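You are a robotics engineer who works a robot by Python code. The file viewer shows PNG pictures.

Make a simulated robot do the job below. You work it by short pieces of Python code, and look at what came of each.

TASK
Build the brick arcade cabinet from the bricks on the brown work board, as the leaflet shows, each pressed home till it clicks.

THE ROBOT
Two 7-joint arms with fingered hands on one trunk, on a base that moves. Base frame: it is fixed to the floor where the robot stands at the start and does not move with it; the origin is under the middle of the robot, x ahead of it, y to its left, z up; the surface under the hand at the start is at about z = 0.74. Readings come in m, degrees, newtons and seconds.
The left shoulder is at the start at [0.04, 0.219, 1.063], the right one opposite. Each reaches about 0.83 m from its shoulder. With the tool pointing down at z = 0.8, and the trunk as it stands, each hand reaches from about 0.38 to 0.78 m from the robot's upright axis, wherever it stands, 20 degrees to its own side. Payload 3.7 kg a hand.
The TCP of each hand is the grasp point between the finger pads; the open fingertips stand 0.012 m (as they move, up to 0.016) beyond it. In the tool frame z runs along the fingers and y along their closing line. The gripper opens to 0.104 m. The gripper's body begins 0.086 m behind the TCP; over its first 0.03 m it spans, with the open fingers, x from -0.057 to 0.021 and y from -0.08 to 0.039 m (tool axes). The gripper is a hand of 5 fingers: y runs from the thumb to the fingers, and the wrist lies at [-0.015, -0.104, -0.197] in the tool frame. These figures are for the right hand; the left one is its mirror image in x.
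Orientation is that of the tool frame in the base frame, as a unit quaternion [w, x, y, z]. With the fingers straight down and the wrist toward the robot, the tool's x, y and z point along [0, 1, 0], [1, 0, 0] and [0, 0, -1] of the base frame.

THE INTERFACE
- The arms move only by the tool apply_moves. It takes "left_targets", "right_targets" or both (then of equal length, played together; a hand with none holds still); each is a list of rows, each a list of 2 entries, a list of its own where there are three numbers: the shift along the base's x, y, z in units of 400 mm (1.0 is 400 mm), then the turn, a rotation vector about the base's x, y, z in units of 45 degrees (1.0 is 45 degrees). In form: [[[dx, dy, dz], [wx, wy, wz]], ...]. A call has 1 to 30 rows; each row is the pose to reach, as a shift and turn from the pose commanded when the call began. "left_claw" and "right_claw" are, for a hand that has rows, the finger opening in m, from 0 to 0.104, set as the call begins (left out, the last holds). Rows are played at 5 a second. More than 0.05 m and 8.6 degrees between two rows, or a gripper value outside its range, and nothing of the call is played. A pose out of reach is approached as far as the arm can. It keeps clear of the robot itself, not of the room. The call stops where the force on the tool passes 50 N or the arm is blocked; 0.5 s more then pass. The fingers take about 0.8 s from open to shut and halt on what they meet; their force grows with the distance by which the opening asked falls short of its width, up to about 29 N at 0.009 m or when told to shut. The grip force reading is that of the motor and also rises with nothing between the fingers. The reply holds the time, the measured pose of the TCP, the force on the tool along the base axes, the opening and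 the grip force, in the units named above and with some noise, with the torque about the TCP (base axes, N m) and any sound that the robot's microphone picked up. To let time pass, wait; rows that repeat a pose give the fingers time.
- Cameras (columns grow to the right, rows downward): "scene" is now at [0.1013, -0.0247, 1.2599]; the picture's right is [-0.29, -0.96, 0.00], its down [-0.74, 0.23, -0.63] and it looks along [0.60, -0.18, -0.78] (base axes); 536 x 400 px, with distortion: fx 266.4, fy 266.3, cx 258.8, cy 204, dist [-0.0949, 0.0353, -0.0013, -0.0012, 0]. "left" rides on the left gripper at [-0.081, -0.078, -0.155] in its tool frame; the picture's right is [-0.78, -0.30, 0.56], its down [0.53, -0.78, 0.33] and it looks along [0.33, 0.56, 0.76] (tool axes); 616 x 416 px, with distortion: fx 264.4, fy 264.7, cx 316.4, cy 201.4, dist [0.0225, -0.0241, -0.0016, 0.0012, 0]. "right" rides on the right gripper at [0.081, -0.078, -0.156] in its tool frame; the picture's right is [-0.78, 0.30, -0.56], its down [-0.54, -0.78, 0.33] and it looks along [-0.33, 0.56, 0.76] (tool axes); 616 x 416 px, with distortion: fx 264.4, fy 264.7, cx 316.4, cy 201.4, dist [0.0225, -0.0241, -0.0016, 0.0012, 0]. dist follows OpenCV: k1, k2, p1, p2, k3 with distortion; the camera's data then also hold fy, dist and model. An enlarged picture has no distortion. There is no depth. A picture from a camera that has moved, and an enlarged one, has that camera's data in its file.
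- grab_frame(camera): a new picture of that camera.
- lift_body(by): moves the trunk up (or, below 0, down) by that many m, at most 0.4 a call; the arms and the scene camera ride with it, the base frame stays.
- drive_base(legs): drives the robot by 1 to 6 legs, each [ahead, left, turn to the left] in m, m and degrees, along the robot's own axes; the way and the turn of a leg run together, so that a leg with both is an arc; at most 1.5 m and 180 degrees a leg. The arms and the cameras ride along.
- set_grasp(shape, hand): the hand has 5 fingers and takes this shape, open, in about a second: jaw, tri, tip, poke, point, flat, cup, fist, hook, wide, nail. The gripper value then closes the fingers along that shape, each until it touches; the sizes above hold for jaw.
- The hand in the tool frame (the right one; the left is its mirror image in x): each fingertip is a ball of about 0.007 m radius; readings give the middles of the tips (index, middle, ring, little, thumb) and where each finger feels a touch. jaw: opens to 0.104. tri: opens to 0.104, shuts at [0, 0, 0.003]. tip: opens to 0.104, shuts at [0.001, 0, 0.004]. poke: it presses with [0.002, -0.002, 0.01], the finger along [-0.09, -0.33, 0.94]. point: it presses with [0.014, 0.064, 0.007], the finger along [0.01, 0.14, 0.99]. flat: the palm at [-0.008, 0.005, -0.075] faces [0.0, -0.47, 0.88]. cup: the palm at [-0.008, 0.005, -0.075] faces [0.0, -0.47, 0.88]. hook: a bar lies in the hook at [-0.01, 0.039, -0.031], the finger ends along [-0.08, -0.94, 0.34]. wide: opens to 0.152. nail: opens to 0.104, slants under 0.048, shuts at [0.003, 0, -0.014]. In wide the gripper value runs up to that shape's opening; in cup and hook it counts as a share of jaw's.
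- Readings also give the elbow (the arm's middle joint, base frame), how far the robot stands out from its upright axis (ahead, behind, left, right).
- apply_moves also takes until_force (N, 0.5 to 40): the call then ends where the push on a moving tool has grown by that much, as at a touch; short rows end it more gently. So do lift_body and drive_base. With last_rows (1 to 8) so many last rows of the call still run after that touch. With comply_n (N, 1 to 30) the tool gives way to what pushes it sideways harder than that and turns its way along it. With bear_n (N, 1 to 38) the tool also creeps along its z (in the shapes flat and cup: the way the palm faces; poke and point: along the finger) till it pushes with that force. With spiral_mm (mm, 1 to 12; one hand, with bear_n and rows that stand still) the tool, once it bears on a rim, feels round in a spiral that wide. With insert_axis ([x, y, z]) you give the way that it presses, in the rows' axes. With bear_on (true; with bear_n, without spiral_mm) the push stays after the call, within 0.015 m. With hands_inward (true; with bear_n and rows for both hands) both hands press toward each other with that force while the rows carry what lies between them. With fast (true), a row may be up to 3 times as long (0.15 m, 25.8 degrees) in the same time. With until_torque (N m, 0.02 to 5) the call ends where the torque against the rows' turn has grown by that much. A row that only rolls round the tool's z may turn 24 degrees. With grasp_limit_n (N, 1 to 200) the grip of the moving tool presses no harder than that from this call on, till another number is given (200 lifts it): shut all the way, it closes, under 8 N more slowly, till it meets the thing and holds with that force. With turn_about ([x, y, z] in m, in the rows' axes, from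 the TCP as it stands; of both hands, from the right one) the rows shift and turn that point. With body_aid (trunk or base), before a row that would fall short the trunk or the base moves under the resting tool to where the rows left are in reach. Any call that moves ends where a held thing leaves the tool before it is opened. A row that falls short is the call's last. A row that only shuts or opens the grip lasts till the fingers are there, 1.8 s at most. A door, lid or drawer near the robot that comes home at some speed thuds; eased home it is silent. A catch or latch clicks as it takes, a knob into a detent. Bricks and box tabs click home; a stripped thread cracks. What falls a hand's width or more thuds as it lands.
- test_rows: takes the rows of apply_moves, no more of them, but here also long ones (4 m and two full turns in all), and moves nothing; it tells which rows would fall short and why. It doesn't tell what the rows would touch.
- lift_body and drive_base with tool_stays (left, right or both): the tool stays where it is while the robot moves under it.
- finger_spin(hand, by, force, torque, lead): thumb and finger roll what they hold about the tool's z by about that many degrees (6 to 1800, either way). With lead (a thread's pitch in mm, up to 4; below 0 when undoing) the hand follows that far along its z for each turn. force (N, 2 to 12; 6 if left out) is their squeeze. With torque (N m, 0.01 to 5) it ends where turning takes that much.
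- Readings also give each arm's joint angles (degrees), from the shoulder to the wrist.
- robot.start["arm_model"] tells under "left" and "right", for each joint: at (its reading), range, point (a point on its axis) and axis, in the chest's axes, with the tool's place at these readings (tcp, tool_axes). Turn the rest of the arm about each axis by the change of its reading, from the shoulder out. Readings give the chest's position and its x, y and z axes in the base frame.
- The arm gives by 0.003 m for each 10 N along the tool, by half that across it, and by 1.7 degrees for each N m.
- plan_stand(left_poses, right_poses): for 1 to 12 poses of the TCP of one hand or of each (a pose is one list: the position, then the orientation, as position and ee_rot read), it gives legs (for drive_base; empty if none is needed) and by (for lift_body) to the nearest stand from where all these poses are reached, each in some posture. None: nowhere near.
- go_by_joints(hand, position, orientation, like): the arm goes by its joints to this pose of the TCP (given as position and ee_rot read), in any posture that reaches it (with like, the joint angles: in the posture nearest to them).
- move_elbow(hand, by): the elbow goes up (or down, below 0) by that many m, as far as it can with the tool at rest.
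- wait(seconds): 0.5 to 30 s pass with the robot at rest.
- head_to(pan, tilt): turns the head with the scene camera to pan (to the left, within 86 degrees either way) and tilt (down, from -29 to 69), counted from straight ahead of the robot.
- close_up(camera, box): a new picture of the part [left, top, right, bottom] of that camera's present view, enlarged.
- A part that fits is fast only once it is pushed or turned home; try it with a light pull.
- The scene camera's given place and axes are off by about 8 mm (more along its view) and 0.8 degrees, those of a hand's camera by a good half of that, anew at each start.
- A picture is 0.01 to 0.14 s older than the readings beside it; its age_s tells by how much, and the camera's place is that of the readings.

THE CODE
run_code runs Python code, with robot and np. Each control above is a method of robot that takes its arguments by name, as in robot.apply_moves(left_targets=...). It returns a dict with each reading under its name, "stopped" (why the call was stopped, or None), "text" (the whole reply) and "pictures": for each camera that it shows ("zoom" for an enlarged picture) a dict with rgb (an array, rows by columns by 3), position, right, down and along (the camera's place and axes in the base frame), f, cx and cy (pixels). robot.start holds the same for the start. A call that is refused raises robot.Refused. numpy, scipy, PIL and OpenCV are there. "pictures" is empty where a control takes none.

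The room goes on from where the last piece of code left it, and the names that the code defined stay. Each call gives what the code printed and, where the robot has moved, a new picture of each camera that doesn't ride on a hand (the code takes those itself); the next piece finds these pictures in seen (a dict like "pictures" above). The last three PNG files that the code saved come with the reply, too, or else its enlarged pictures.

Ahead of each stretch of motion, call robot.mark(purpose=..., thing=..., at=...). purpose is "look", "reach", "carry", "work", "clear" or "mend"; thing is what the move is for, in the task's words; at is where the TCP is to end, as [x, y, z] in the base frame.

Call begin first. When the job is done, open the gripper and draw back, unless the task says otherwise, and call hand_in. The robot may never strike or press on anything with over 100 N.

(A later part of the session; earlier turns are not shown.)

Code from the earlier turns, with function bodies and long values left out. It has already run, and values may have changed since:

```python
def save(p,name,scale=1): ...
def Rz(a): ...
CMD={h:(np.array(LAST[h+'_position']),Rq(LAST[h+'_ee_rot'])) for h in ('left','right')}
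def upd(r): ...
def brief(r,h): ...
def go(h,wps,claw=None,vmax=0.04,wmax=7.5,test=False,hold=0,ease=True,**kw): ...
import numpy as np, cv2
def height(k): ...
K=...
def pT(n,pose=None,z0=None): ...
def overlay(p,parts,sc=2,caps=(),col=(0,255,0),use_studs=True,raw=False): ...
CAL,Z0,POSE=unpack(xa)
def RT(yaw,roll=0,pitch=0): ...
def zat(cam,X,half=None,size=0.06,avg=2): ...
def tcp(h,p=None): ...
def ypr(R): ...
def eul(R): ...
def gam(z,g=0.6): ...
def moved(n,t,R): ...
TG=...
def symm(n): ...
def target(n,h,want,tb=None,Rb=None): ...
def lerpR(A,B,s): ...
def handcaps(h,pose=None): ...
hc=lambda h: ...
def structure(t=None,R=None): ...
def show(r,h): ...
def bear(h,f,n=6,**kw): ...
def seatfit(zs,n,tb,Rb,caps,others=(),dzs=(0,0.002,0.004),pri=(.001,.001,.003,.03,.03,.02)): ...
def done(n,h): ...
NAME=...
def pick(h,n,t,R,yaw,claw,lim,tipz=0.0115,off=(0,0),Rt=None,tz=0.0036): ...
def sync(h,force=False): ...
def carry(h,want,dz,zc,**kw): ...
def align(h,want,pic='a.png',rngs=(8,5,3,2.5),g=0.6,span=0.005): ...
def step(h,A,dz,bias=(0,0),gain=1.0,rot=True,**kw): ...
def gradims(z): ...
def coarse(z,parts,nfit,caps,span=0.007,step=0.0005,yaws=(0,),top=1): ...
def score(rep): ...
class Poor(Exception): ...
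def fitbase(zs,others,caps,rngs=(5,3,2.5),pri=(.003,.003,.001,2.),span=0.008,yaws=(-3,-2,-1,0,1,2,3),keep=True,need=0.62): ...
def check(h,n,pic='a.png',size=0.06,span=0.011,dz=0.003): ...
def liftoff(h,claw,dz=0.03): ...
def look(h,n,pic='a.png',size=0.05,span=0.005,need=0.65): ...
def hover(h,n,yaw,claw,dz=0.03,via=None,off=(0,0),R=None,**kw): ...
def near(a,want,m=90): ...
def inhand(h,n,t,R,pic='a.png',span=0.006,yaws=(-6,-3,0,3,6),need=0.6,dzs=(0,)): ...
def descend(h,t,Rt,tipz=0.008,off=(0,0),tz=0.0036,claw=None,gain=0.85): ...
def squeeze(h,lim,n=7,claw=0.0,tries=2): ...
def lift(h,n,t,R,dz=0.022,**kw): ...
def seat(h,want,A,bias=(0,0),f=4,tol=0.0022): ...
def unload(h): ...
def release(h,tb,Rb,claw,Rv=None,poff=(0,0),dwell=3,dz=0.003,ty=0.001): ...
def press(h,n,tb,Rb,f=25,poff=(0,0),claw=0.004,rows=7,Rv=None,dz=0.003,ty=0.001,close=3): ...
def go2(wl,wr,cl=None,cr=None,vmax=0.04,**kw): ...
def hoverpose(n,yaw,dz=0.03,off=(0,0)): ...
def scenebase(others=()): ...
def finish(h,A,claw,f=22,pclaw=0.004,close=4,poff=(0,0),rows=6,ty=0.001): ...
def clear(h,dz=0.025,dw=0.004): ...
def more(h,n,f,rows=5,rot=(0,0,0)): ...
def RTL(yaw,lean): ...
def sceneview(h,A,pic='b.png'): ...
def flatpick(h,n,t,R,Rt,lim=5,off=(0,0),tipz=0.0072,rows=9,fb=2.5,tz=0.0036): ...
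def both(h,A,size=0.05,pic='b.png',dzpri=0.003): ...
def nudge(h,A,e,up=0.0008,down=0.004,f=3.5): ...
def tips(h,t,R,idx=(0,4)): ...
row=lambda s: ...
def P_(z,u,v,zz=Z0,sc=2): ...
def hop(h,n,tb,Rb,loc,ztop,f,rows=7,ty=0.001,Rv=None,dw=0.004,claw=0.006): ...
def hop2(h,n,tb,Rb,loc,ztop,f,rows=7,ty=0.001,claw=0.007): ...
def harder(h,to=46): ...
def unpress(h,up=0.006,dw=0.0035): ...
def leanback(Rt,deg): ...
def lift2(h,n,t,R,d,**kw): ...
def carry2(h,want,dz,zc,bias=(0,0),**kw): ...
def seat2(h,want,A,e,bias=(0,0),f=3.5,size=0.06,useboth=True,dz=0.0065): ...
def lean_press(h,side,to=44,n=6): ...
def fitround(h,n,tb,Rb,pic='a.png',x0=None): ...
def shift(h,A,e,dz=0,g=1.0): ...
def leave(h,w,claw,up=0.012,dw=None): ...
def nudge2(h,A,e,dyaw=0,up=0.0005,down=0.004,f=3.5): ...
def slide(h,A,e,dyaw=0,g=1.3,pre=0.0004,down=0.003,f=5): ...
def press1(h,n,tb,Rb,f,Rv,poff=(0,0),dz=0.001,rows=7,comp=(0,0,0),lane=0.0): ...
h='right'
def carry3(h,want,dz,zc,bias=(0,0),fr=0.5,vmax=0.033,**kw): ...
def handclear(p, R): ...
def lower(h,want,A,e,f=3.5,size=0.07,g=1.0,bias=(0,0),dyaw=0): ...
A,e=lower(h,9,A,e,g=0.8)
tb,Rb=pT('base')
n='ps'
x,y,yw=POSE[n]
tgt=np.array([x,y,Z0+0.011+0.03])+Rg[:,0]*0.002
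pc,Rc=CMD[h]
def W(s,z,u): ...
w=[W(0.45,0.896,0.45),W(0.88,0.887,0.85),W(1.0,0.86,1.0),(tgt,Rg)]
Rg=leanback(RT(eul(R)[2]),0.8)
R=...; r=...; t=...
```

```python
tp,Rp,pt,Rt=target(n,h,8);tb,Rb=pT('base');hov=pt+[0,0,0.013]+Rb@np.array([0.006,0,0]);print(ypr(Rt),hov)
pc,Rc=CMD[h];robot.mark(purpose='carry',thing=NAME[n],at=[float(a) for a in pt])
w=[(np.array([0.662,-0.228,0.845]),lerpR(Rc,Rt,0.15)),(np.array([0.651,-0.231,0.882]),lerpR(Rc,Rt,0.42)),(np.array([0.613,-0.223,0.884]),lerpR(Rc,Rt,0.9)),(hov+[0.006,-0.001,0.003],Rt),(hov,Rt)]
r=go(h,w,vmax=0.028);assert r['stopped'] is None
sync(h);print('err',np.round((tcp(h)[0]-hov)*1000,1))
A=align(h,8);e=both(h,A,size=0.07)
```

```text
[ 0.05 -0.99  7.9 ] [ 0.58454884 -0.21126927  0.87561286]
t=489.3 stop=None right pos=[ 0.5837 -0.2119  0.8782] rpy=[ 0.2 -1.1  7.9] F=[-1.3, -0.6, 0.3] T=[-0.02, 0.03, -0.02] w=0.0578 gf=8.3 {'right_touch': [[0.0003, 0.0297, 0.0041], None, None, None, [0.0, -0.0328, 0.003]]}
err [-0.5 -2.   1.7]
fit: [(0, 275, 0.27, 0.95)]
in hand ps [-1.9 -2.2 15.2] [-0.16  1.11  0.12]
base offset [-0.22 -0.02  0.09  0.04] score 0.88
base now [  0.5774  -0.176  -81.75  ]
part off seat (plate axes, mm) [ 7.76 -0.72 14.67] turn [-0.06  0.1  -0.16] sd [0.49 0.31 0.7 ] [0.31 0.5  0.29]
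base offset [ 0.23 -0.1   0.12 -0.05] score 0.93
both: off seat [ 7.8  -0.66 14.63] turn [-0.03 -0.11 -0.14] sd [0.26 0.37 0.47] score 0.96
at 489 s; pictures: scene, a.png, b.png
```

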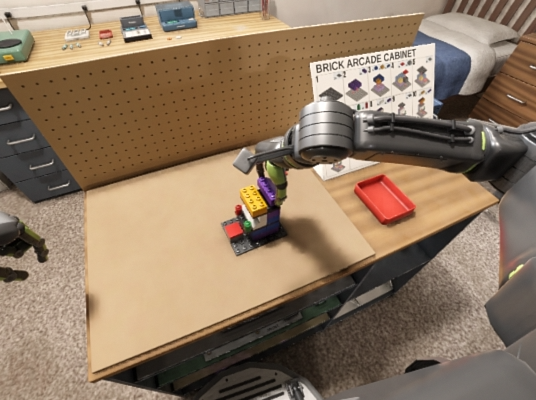

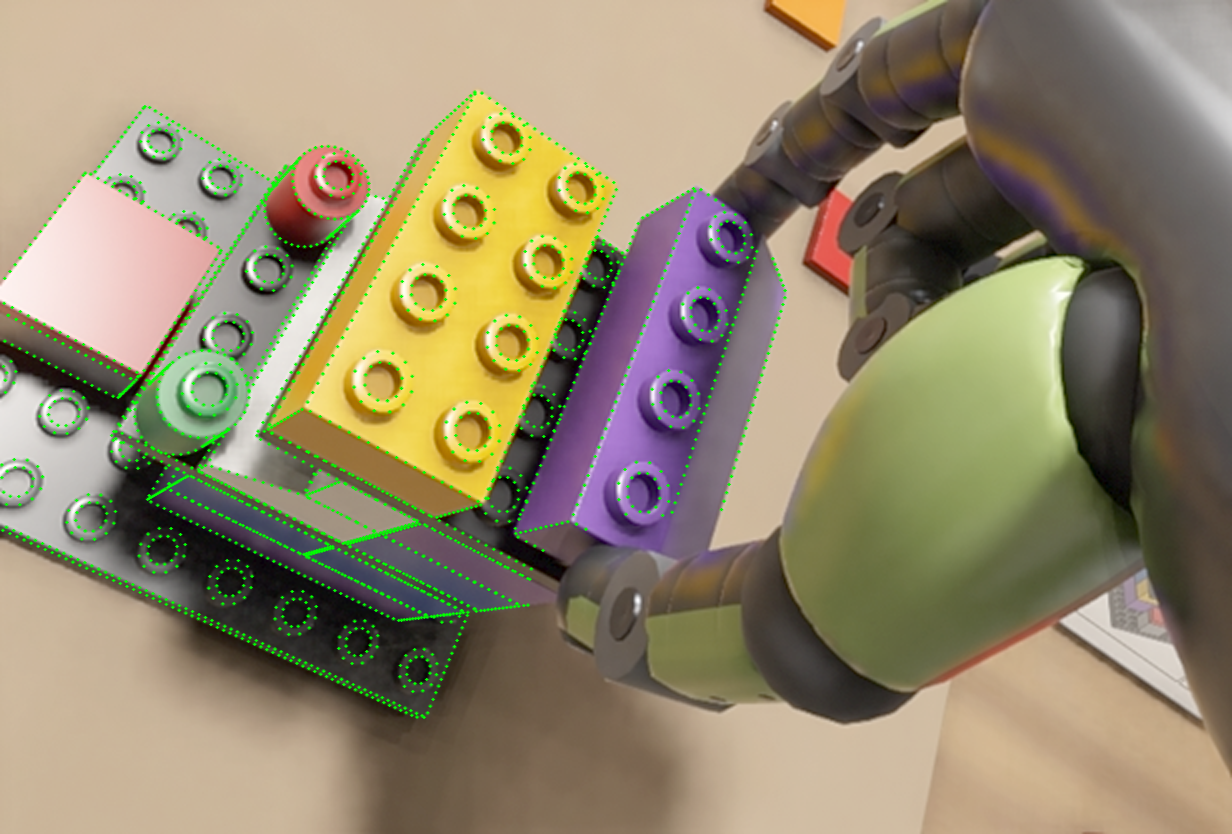

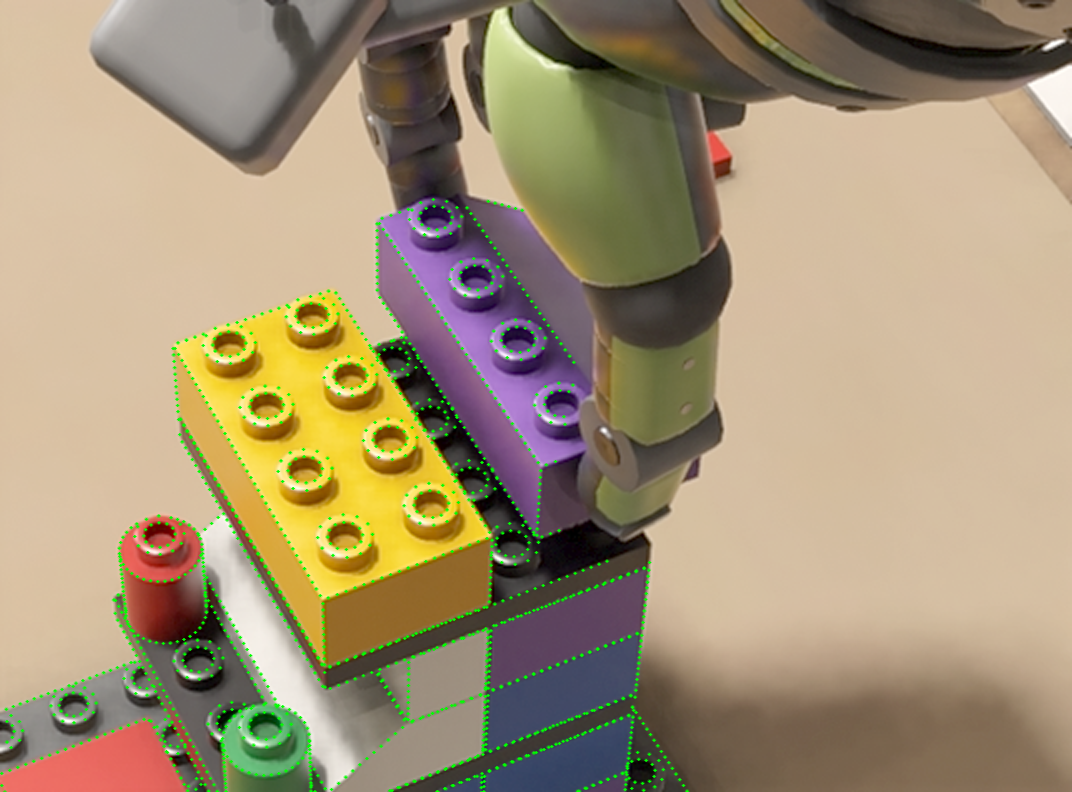

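```python
A,e=seat2(h,8,A,e,bias=(0.001,0),size=0.07)
```

```text
t=490.7 stop=None right pos=[ 0.5843 -0.2023  0.8692] rpy=[ 0.2 -1.1  8. ] F=[-0.8, -0.9, 0.1] T=[-0.01, -0.02, 0.02] w=0.0592 gf=8.3 {'right_touch': [[0.0001, 0.0298, 0.0042], None, None, None, [-0.0001, -0.033, 0.0035]]}
fit: [(0, 277, 0.27, 0.85)]
in hand ps [-1.6 -2.4 15. ] [ 0.02  0.77 -0.12]
base offset [ 1.    0.73 -0.28 -0.02] score 0.91
base now [  0.5784  -0.1752 -81.77  ]
part off seat (plate axes, mm) [-0.72 -0.35  6.37] turn [ 0.11 -0.22 -0.24] sd [0.51 0.34 0.74] [0.33 0.51 0.31]
base offset [-1.16  0.04  0.25 -0.06] score 0.93
both: off seat [-0.57 -0.18  6.12] turn [ 0.38  0.   -0.17] sd [0.29 0.38 0.47] score 0.96
t=492.5 stop=stopped in row 6 (right hand): the force on the tool changed by as much as was asked; the commanded pose now lies on the row's line, as far along as the tool got right pos=[ 0.5835 -0.2047  0.8675] rpy=[ 0.1 -1.   8. ] F=[-0.4, 0.8, 0.7] T=[0.01, 0.04, -0.06] w=0.0589 gf=8.3 {'right_touch': [[-0.0002, 0.0308, 0.0037], None, None, None, [0.0006, -0.034, 0.0031]]}
fit: [(0, 278, 0.3, 0.85)]
in hand ps [-1.2 -2.7 14.5] [-0.18  0.9  -0.08]
base offset [ 0.15 -0.39  0.74 -0.16] score 0.91
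base now [  0.5785  -0.1756 -81.93  ]
part off seat (plate axes, mm) [-0.42 -0.47  4.14] turn [ 0.   -0.07 -0.09] sd [0.54 0.35 0.79] [0.34 0.52 0.32]
base offset [-0.7   0.03  0.08 -0.02] score 0.93
both: off seat [-0.35 -0.44  4.03] turn [ 0.07 -0.07 -0.13] sd [0.32 0.41 0.52] score 0.96
at 492 s; pictures: scene, a.png, b.png
```

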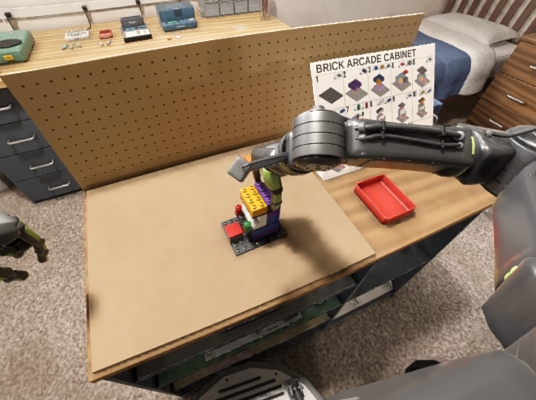

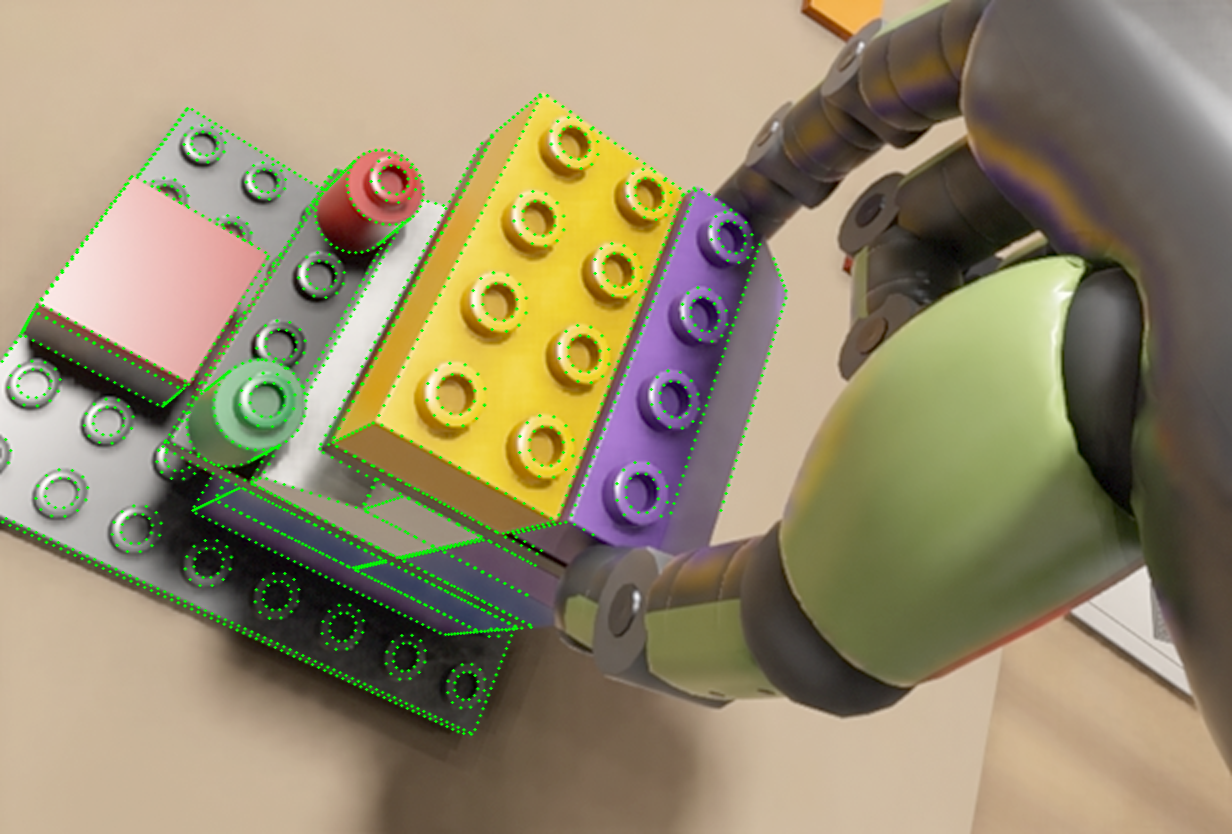

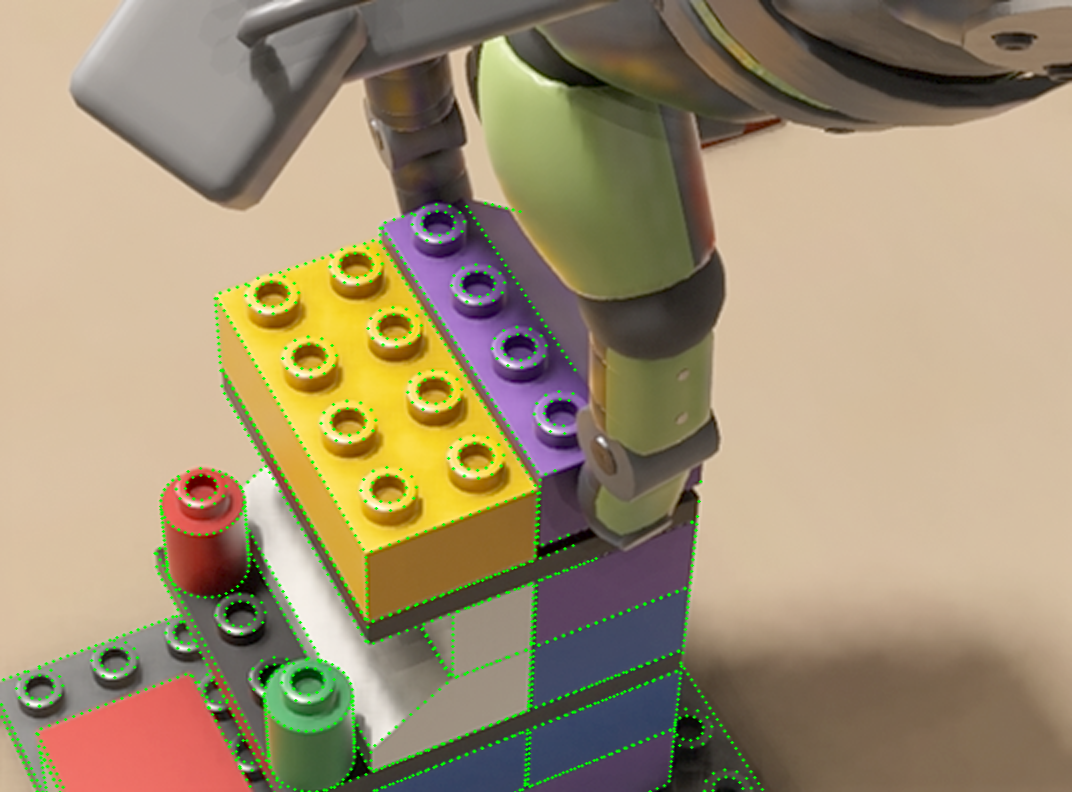

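```python
r=slide(h,A,e,0.1,g=1.3,down=0.0022,f=4.5)
A=align(h,8);e=both(h,A,size=0.07)
```

```text
t=493.6 stop=None right pos=[ 0.5839 -0.2044  0.8659] rpy=[ 0.1 -1.3  8. ] F=[1.0, -0.1, 6.0] T=[-0.01, 0.04, 0.01] w=0.0589 gf=7.8 {'right_touch': [[0.0006, 0.0301, 0.0042], None, None, None, [0.0, -0.0333, 0.0025]]}
fit: [(0, 278, 0.28, 0.85)]
in hand ps [-1.3 -2.6 13.9] [-0.25  1.01 -0.1 ]
base offset [-0.46 -1.97  1.36  0.02] score 0.9
base now [  0.578   -0.1776 -81.91  ]
part off seat (plate axes, mm) [-0.55 -0.59  4.44] turn [-0.19 -0.05 -0.13] sd [0.56 0.36 0.8 ] [0.34 0.53 0.33]
base offset [-0.54  1.91  0.3  -0.04] score 0.94
both: off seat [-0.32 -0.41  4.07] turn [ 0.1  -0.3  -0.16] sd [0.32 0.4  0.51] score 0.95
at 494 s; pictures: scene, a.png, b.png
```

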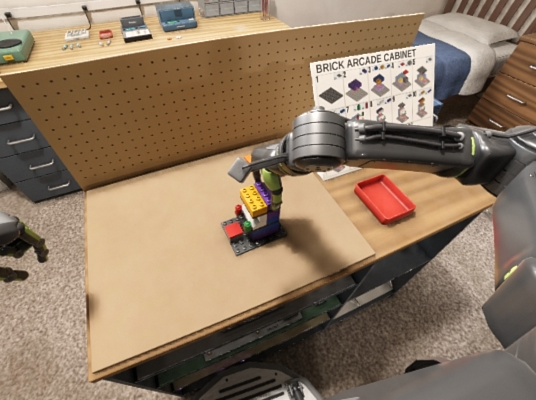

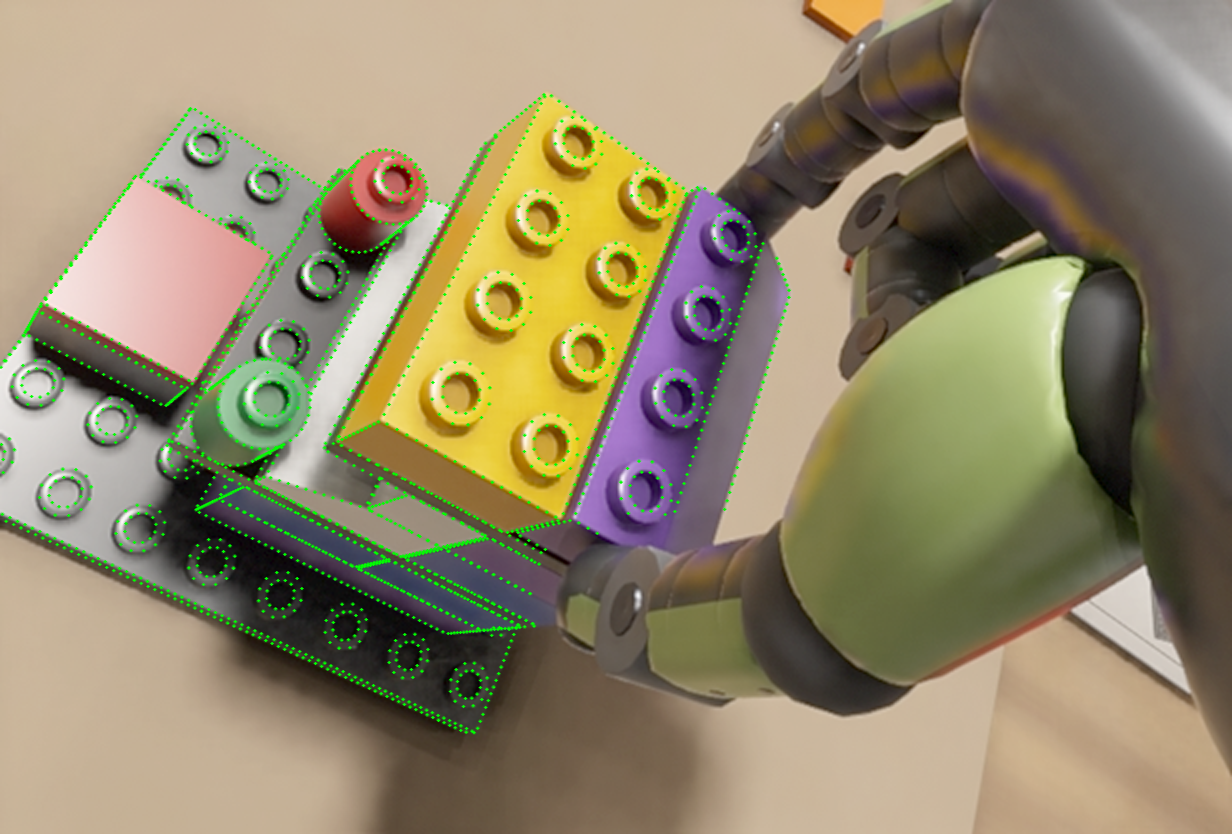

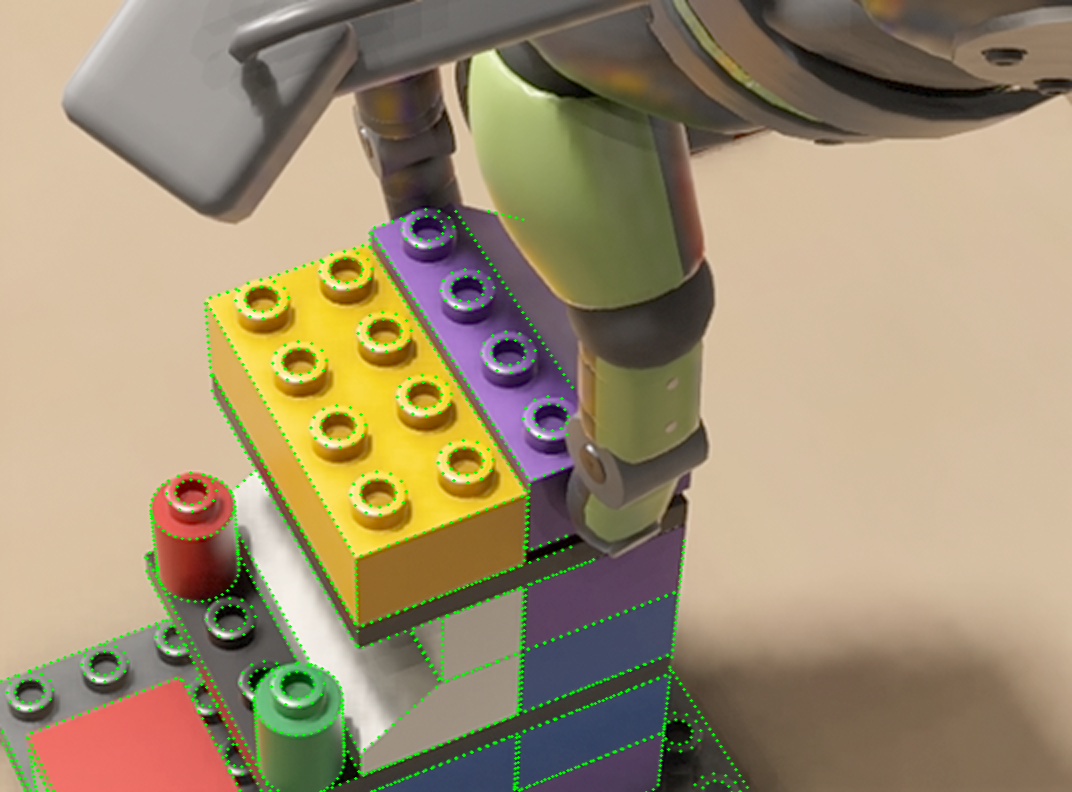

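```python
unload(h);poff=(-0.0008,0)
release(h,A['tb'],A['Rb'],0.071,poff=poff,ty=-0.001)
tb,Rb,t,R=check(h,n,dz=0.003,pic='b.png');e=Rb.T@(t-(tb+Rb@TG[n][0]));tilt=np.degrees(np.arccos(R[2,2]));print(e,tilt)
if np.hypot(e[0],e[1])<0.0011 and tilt<3:
    p,Rm=tcp(h);pc,Rv=CMD[h]
    top_=tb+Rb@TG[n][0]+[0,0,height(K[n])+0.0037+0.0044+0.011+0.001]+Rb@np.r_[poff,0]+Rv[:,1]*0.001
    robot.mark(purpose='work',thing=NAME[n],at=[float(a) for a in top_-[0,0,0.009]])
    r=go(h,[(pc+(top_-p)*0.8,Rv)],claw=0.0165,vmax=0.006,ease=False,hold=5,grasp_limit_n=200)
    tb,Rb,t,R=check(h,n,dz=0.003);tips(h,tb+Rb@np.array([0.032,0,0.1152]),Rb);print(r['right_fingertips'])
```

```text
t=494.0 stop=None right pos=[ 0.5839 -0.2047  0.8662] rpy=[ 0.1 -1.1  8.1] F=[1.0, 0.6, 2.4] T=[-0.02, 0.05, 0.0] w=0.0591 gf=7.6 {'right_touch': [[-0.0004, 0.0303, 0.0042], None, None, None, [0.0002, -0.0329, 0.0031]]}
t=496.4 stop=None right pos=[ 0.5833 -0.2074  0.8867] rpy=[-0.2 -0.3  8. ] F=[-0.7, -0.4, 0.3] T=[0.05, 0.03, 0.02] w=0.0716 gf=0.1 {}
base offset [-0.54  0.98  0.35 -0.12] score 0.91
base now [  0.5775  -0.1766 -82.03  ]
base offset [ 0.03 -0.04  0.24 -0.01] score 0.9
base now [  0.5775  -0.1766 -82.04  ]
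ps off seat mm [-0.07  0.03  3.41] turn [ 0.23 -0.47 -0.02] score 0.96 sd z 0.75
[-6.80965928e-05  2.80977604e-05  3.41339118e-03] 0.5183479431367626
t=498.0 stop=None right pos=[ 0.5825 -0.2059  0.886 ] rpy=[-0.2 -0.3  8. ] F=[0.4, 0.5, -0.1] T=[0.0, -0.02, -0.02] w=0.0135 gf=0.0 {}
base offset [ 0.07  0.58 -0.46  0.12] score 0.91
base now [  0.5776  -0.1761 -81.92  ]
base offset [ 0.   -0.01 -0.47 -0.01] score 0.91
base now [  0.5776  -0.1761 -81.93  ]
ps off seat mm [-0.08  0.04  3.26] turn [ 0.18 -0.32 -0.12] score 0.88 sd z 0.67
tips in part frame [[-0.6, 16.0, 15.4], [-0.6, -14.9, 16.7]]
[[-0.0003, 0.0152, 0.0043], [-0.0082, -0.004, -0.0464], [-0.0251, -0.0068, -0.0558], [-0.036, -0.0096, -0.0618], [-0.0003, -0.0157, 0.0029]]
at 498 s; pictures: scene, b.png, a.png
```

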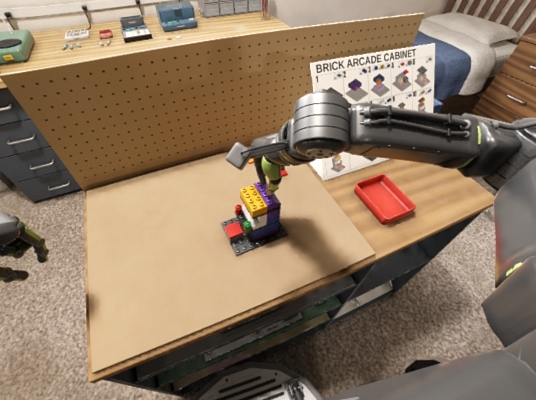

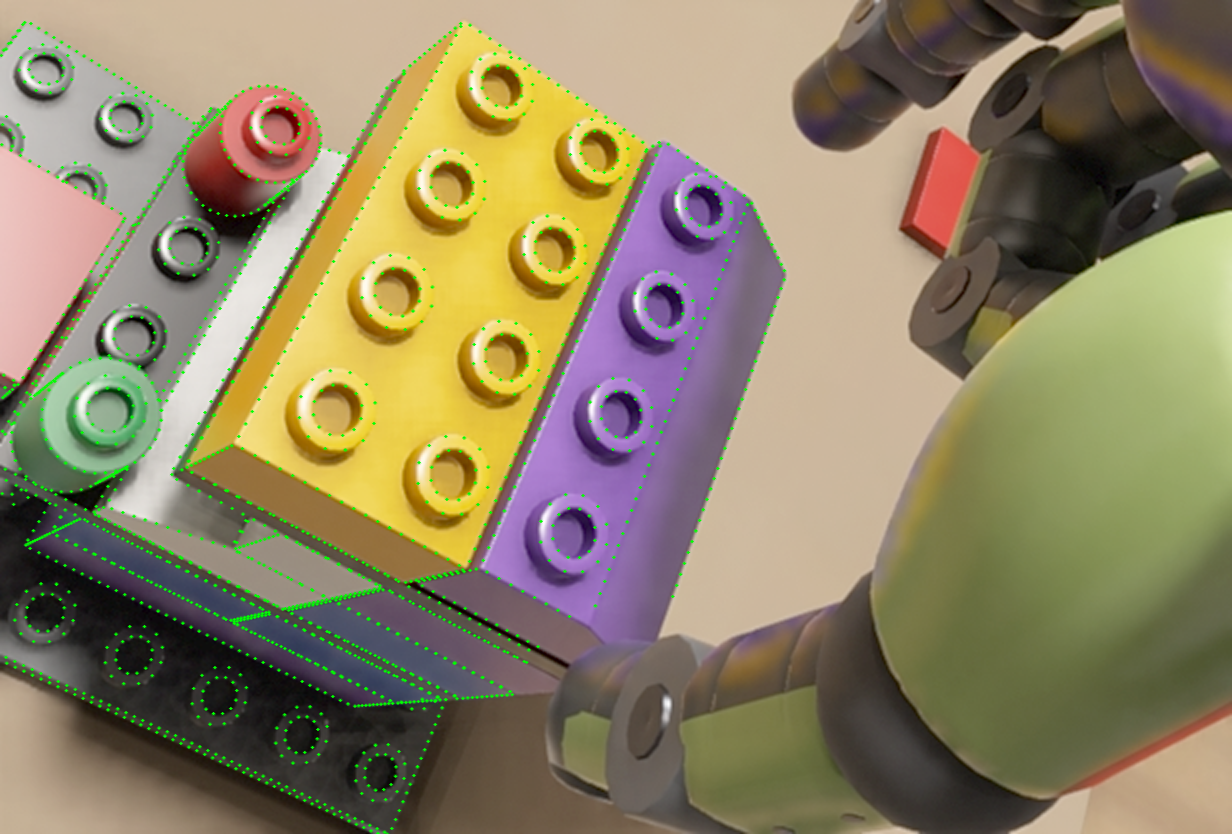

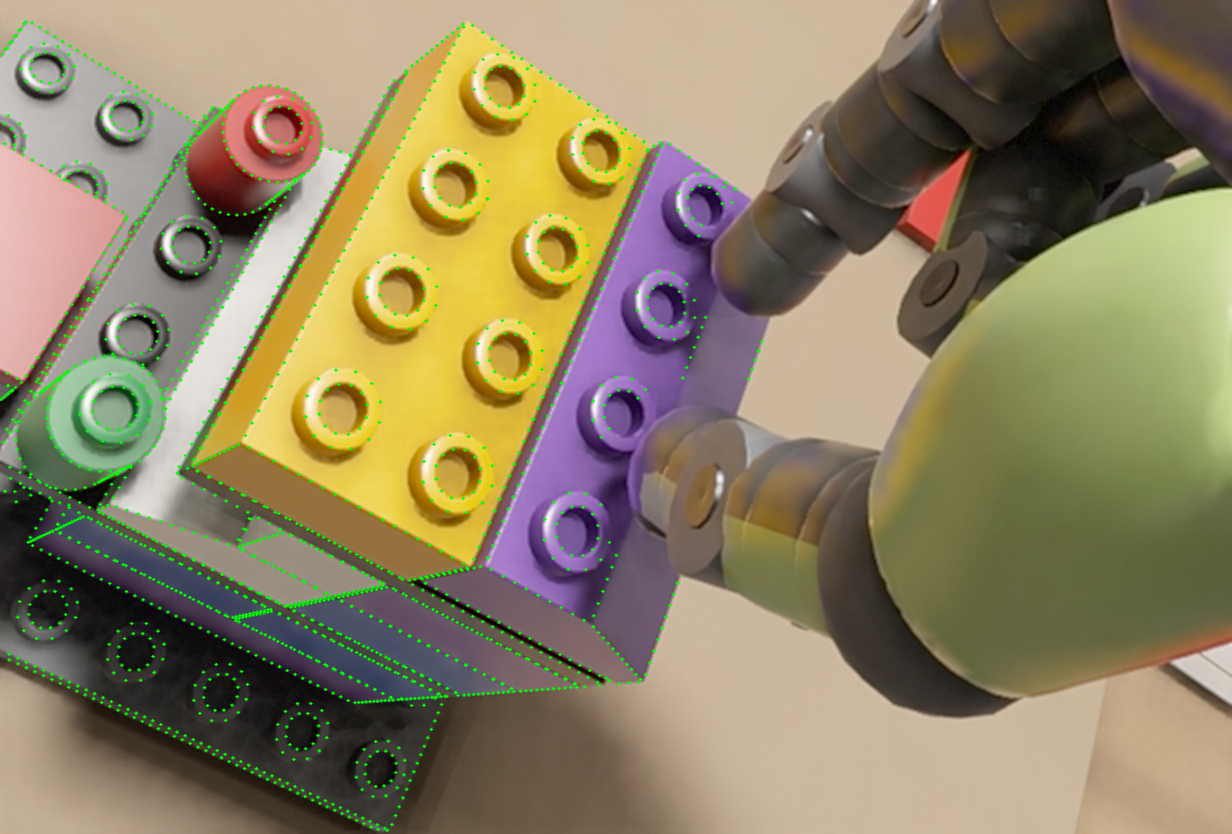

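```python
comp=Rb@np.array([0.0016,0,0]);pre=Rb@np.array([-0.0002,0,0])
rw=[[list(map(float,(pre+comp*np.clip((i-2)/3,0,1))/0.4)),[0,0,0]] for i in range(8)]
r=upd(robot.apply_moves(right_targets=rw,bear_n=35));brief(r,h);sync(h)
CMD[h]=(np.r_[(CMD[h][0]+pre+comp)[:2],tcp(h)[0][2]-0.0005*r['right_force'][2]],CMD[h][1]);print('HEARD',r.get('heard'))
tb,Rb,t,R=check(h,n,dz=0);tips(h,tb+Rb@np.array([0.032,0,0.1152]),Rb)
save(gam(zat('scene',tb+Rb@np.array([0.02,0,0.1]),size=0.05,avg=3)),'b.png',2)
```

```text
t=500.1 stop=None right pos=[ 0.5877 -0.2063  0.873 ] rpy=[ 0.1 -1.6  7.9] F=[3.7, -1.6, 26.2] T=[0.07, -0.11, -0.04] w=0.0182 gf=9.3 {'right_touch': [[0.0041, 0.005, 0.0058], None, None, None, [0.0038, -0.004, 0.0057]], 'heard': 'click'}
HEARD click
base offset [-0.81 -0.11  0.28 -0.11] score 0.92
base now [  0.5768  -0.1762 -82.04  ]
base offset [ 0.   -0.01  0.26 -0.02] score 0.92
base now [  0.5768  -0.1762 -82.06  ]
ps off seat mm [-0.04  0.1  -0.  ] turn [0.07 0.09 0.08] score 0.89 sd z 0.71
tips in part frame [[-1.7, 12.1, 4.8], [0.4, 0.8, 6.9]]
at 500 s; pictures: scene, a.png, b.png
```

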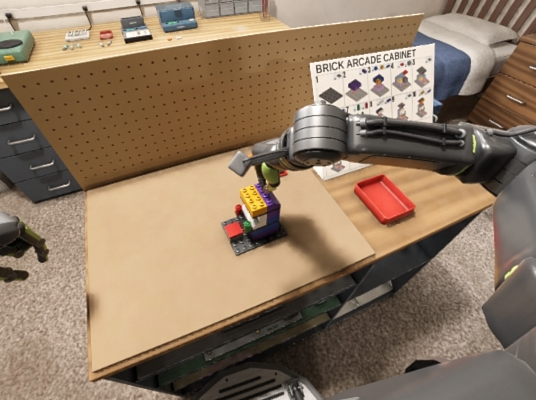

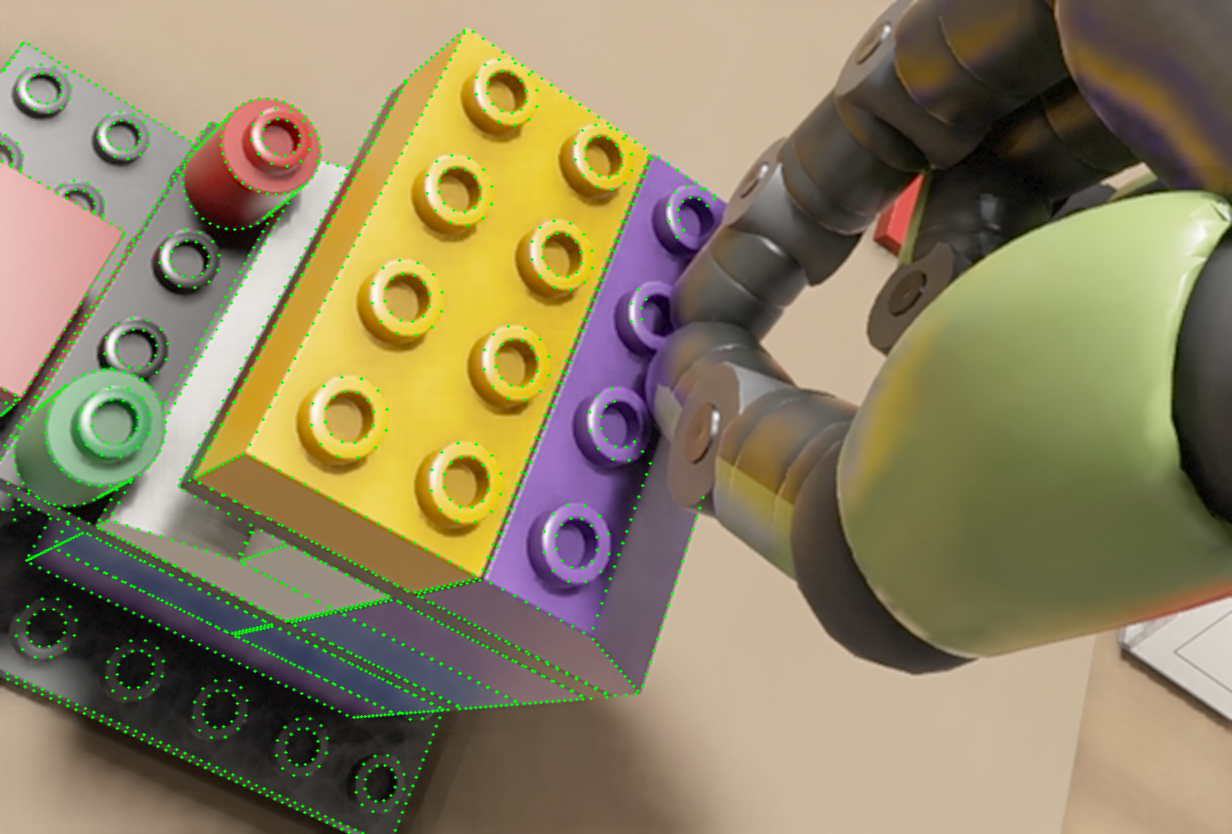

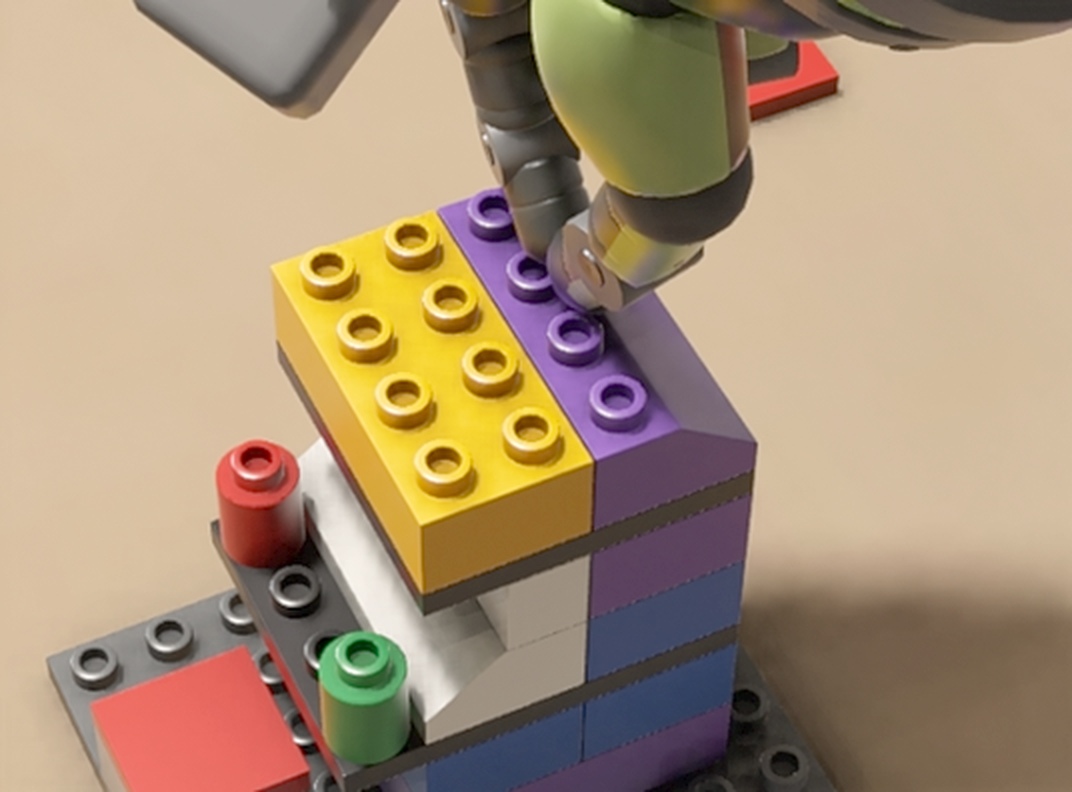

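```python
done('ps',h)
n='rT2';x,y,yw=POSE[n]
leave('right',None,None,up=0.018)
robot.mark(purpose='reach',thing=NAME[n],at=[float(x),float(y),float(Z0+0.011)])
Rg=RT(near(yw,7));tgt=np.array([x,y,Z0+0.011+0.022])
pc,Rc=CMD[h]
def W(s,z,u): q=pc+(tgt-pc)*s;q[2]=z;return (q,lerpR(Rc,Rg,u))
w=[W(0.35,0.895,0.35),W(0.62,0.875,0.65),W(0.92,0.82,1.0),(tgt,Rg)]
r=go(h,w,claw=0.044,vmax=0.035);assert r['stopped'] is None
sync(h);print(np.round((tcp(h)[0]-tgt)*1000,1),r['right_fingertips'])
t,R=look(h,n,size=0.05);tips(h,t,Rz(near(eul(R)[2],7)))
zs,st=scenebase();save(overlay(zs,st,2),'b.png')
```

```text
t=501.4 stop=stopped in row 3 (right hand): the held thing left the tool; the commanded pose is now the measured one right pos=[ 0.5824 -0.2066  0.8814] rpy=[-0.1 -0.1  8.3] F=[0.4, 0.1, 0.6] T=[0.02, 0.0, 0.03] w=0.0182 gf=0.1 {}
t=503.7 stop=None right pos=[ 0.7373 -0.3009  0.7847] rpy=[-0.2  0.   7.3] F=[0.4, -0.8, -0.7] T=[0.06, 0.0, 0.08] w=0.044 gf=0.0 {}
[ 0.3 -1.9  0.2] [[-0.0003, 0.0286, 0.0042], [-0.0092, -0.0034, -0.0481], [-0.0251, -0.0072, -0.0555], [-0.0378, -0.0093, -0.0625], [-0.0001, -0.0298, 0.0029]]
rT2 seen off [ 0.93 -0.35  0.07  0.13] score 0.99
tips in part frame [[27.7, -1.8, 29.0], [-30.7, -1.4, 30.3]]
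base offset [-2.35  1.06  0.12 -0.51] score 0.91
base now [  0.5745  -0.1751 -82.57  ]
at 504 s; pictures: scene, a.png, b.png
```

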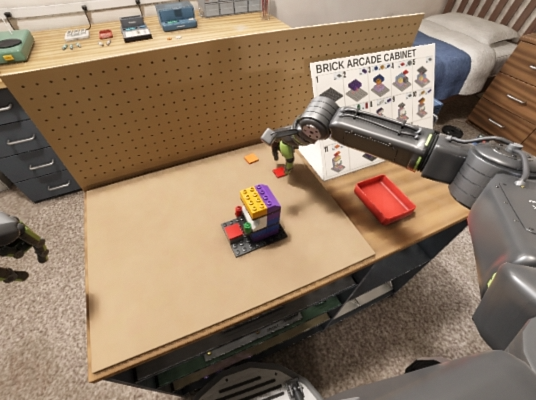

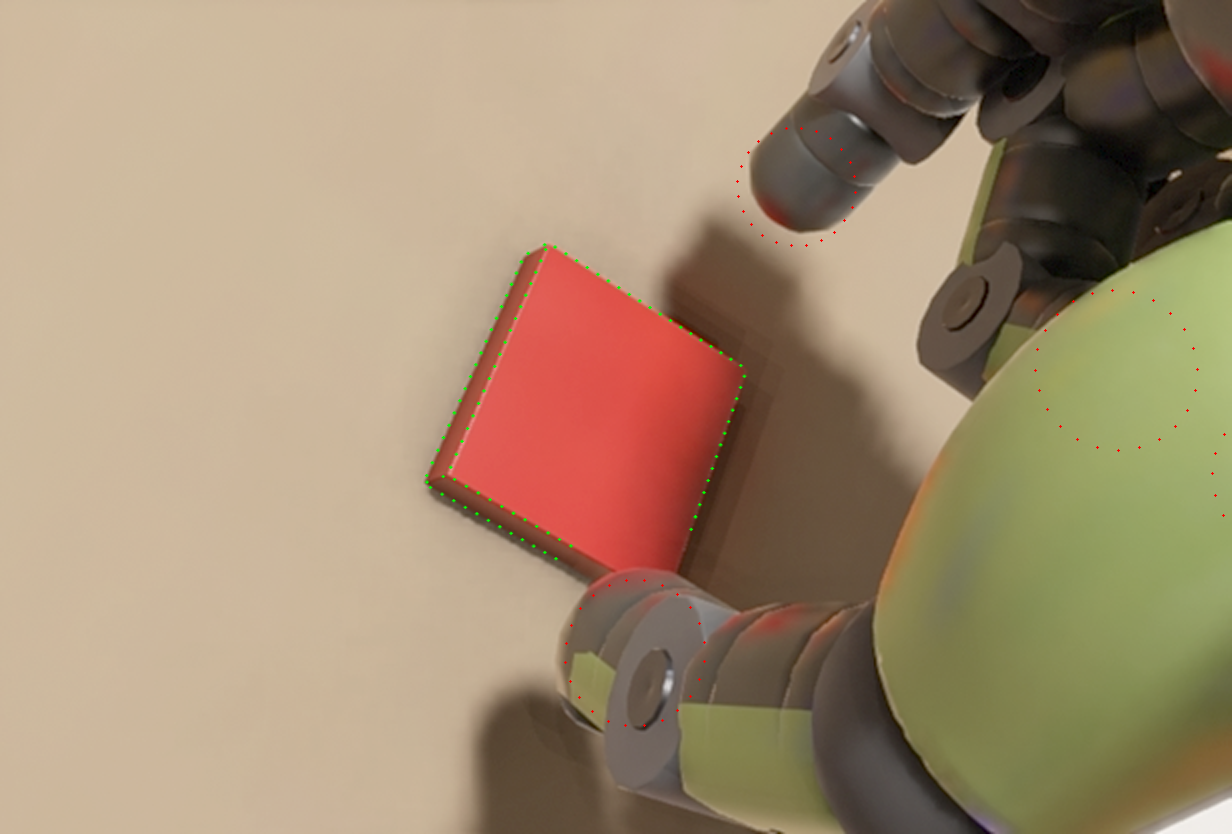

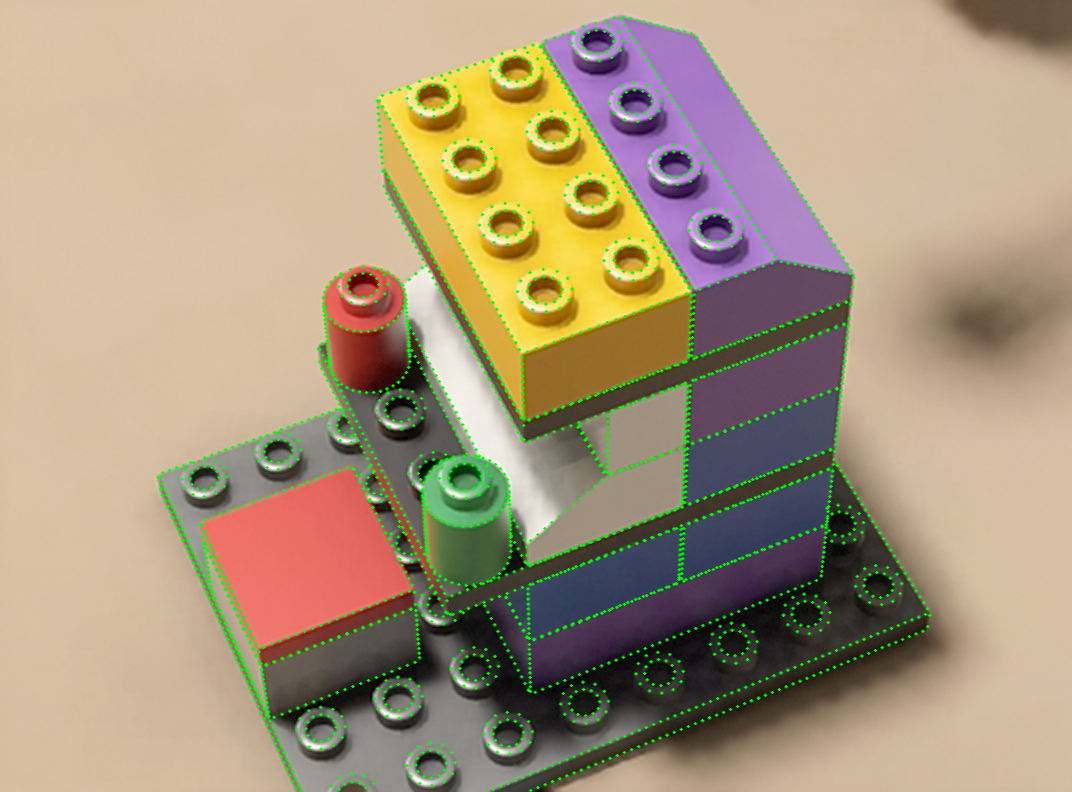

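```python
moved(n,t,R);Rg=RT(near(eul(R)[2],7))
r=flatpick(h,n,t,R,Rg,lim=5,rows=7)
tips(h,t,Rz(near(eul(R)[2],7)));print(r['right_fingertips'])
save(gam(zat(h,t,size=0.04,avg=2)),'a.png',2)
```

```text
t=505.0 stop=None right pos=[ 0.7382 -0.2974  0.7614] rpy=[-0.2  0.   7.3] F=[-0.1, 0.0, -0.5] T=[0.0, 0.0, -0.01] w=0.044 gf=0.0 {}
err [ 1.1  2.6 -0.4]
t=505.8 stop=None right pos=[ 0.738  -0.297   0.7609] rpy=[-0.2 -0.1  7.3] F=[0.7, -0.3, 1.5] T=[-0.03, -0.03, 0.06] w=0.0438 gf=0.1 {'right_touch': [[0.003, 0.0315, 0.0125], None, None, None, [0.0041, -0.0344, 0.0118]]}
['right_mean force: [-0.02, 0.08, 0.82]', 'right_fingertips: [[-0.0003, 0.0286, 0.0042], [-0.0092, -0.0034, -0.0481], [-0.0251, -0.0072, -0.0555], [-0.0378, -0.0093, -0.0625], [-0.0001, -0.0298, 0.0029]]', 'right_touch: [[0.003, 0.0315, 0.0125], -, -, -, [0.0041, -0.0344, 0.0118]]']
tips over board [0.0049 0.0572 0.0061]
t=507.7 stop=None right pos=[ 0.7388 -0.2984  0.7623] rpy=[-0.1 -0.2  7.3] F=[-0.1, 0.6, 4.2] T=[-0.01, 0.03, 0.03] w=0.0251 gf=5.2 {'right_touch': [[0.0004, 0.0164, 0.0082], None, None, None, [0.0003, -0.0149, 0.0074]]}
['right_mean force: [-0.02, -0.04, 3.32]', 'right_fingertips: [[0.0001, 0.0186, 0.0044], [-0.0092, -0.0037, -0.0536], [-0.0251, -0.0068, -0.0619], [-0.0359, -0.0075, -0.0673], [0.0005, -0.0184, 0.0025]]', 'right_touch: [[0.0004, 0.0164, 0.0082], -, -, -, [0.0003, -0.0149, 0.0074]]']
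tips over board [0.0063 0.0642 0.0081]
tips in part frame [[18.9, 2.3, 6.3], [-18.1, 2.9, 8.1]]
[[0.0001, 0.0186, 0.0044], [-0.0092, -0.0037, -0.0536], [-0.0251, -0.0068, -0.0619], [-0.0359, -0.0075, -0.0673], [0.0005, -0.0184, 0.0025]]
at 508 s; pictures: scene, a.png
```

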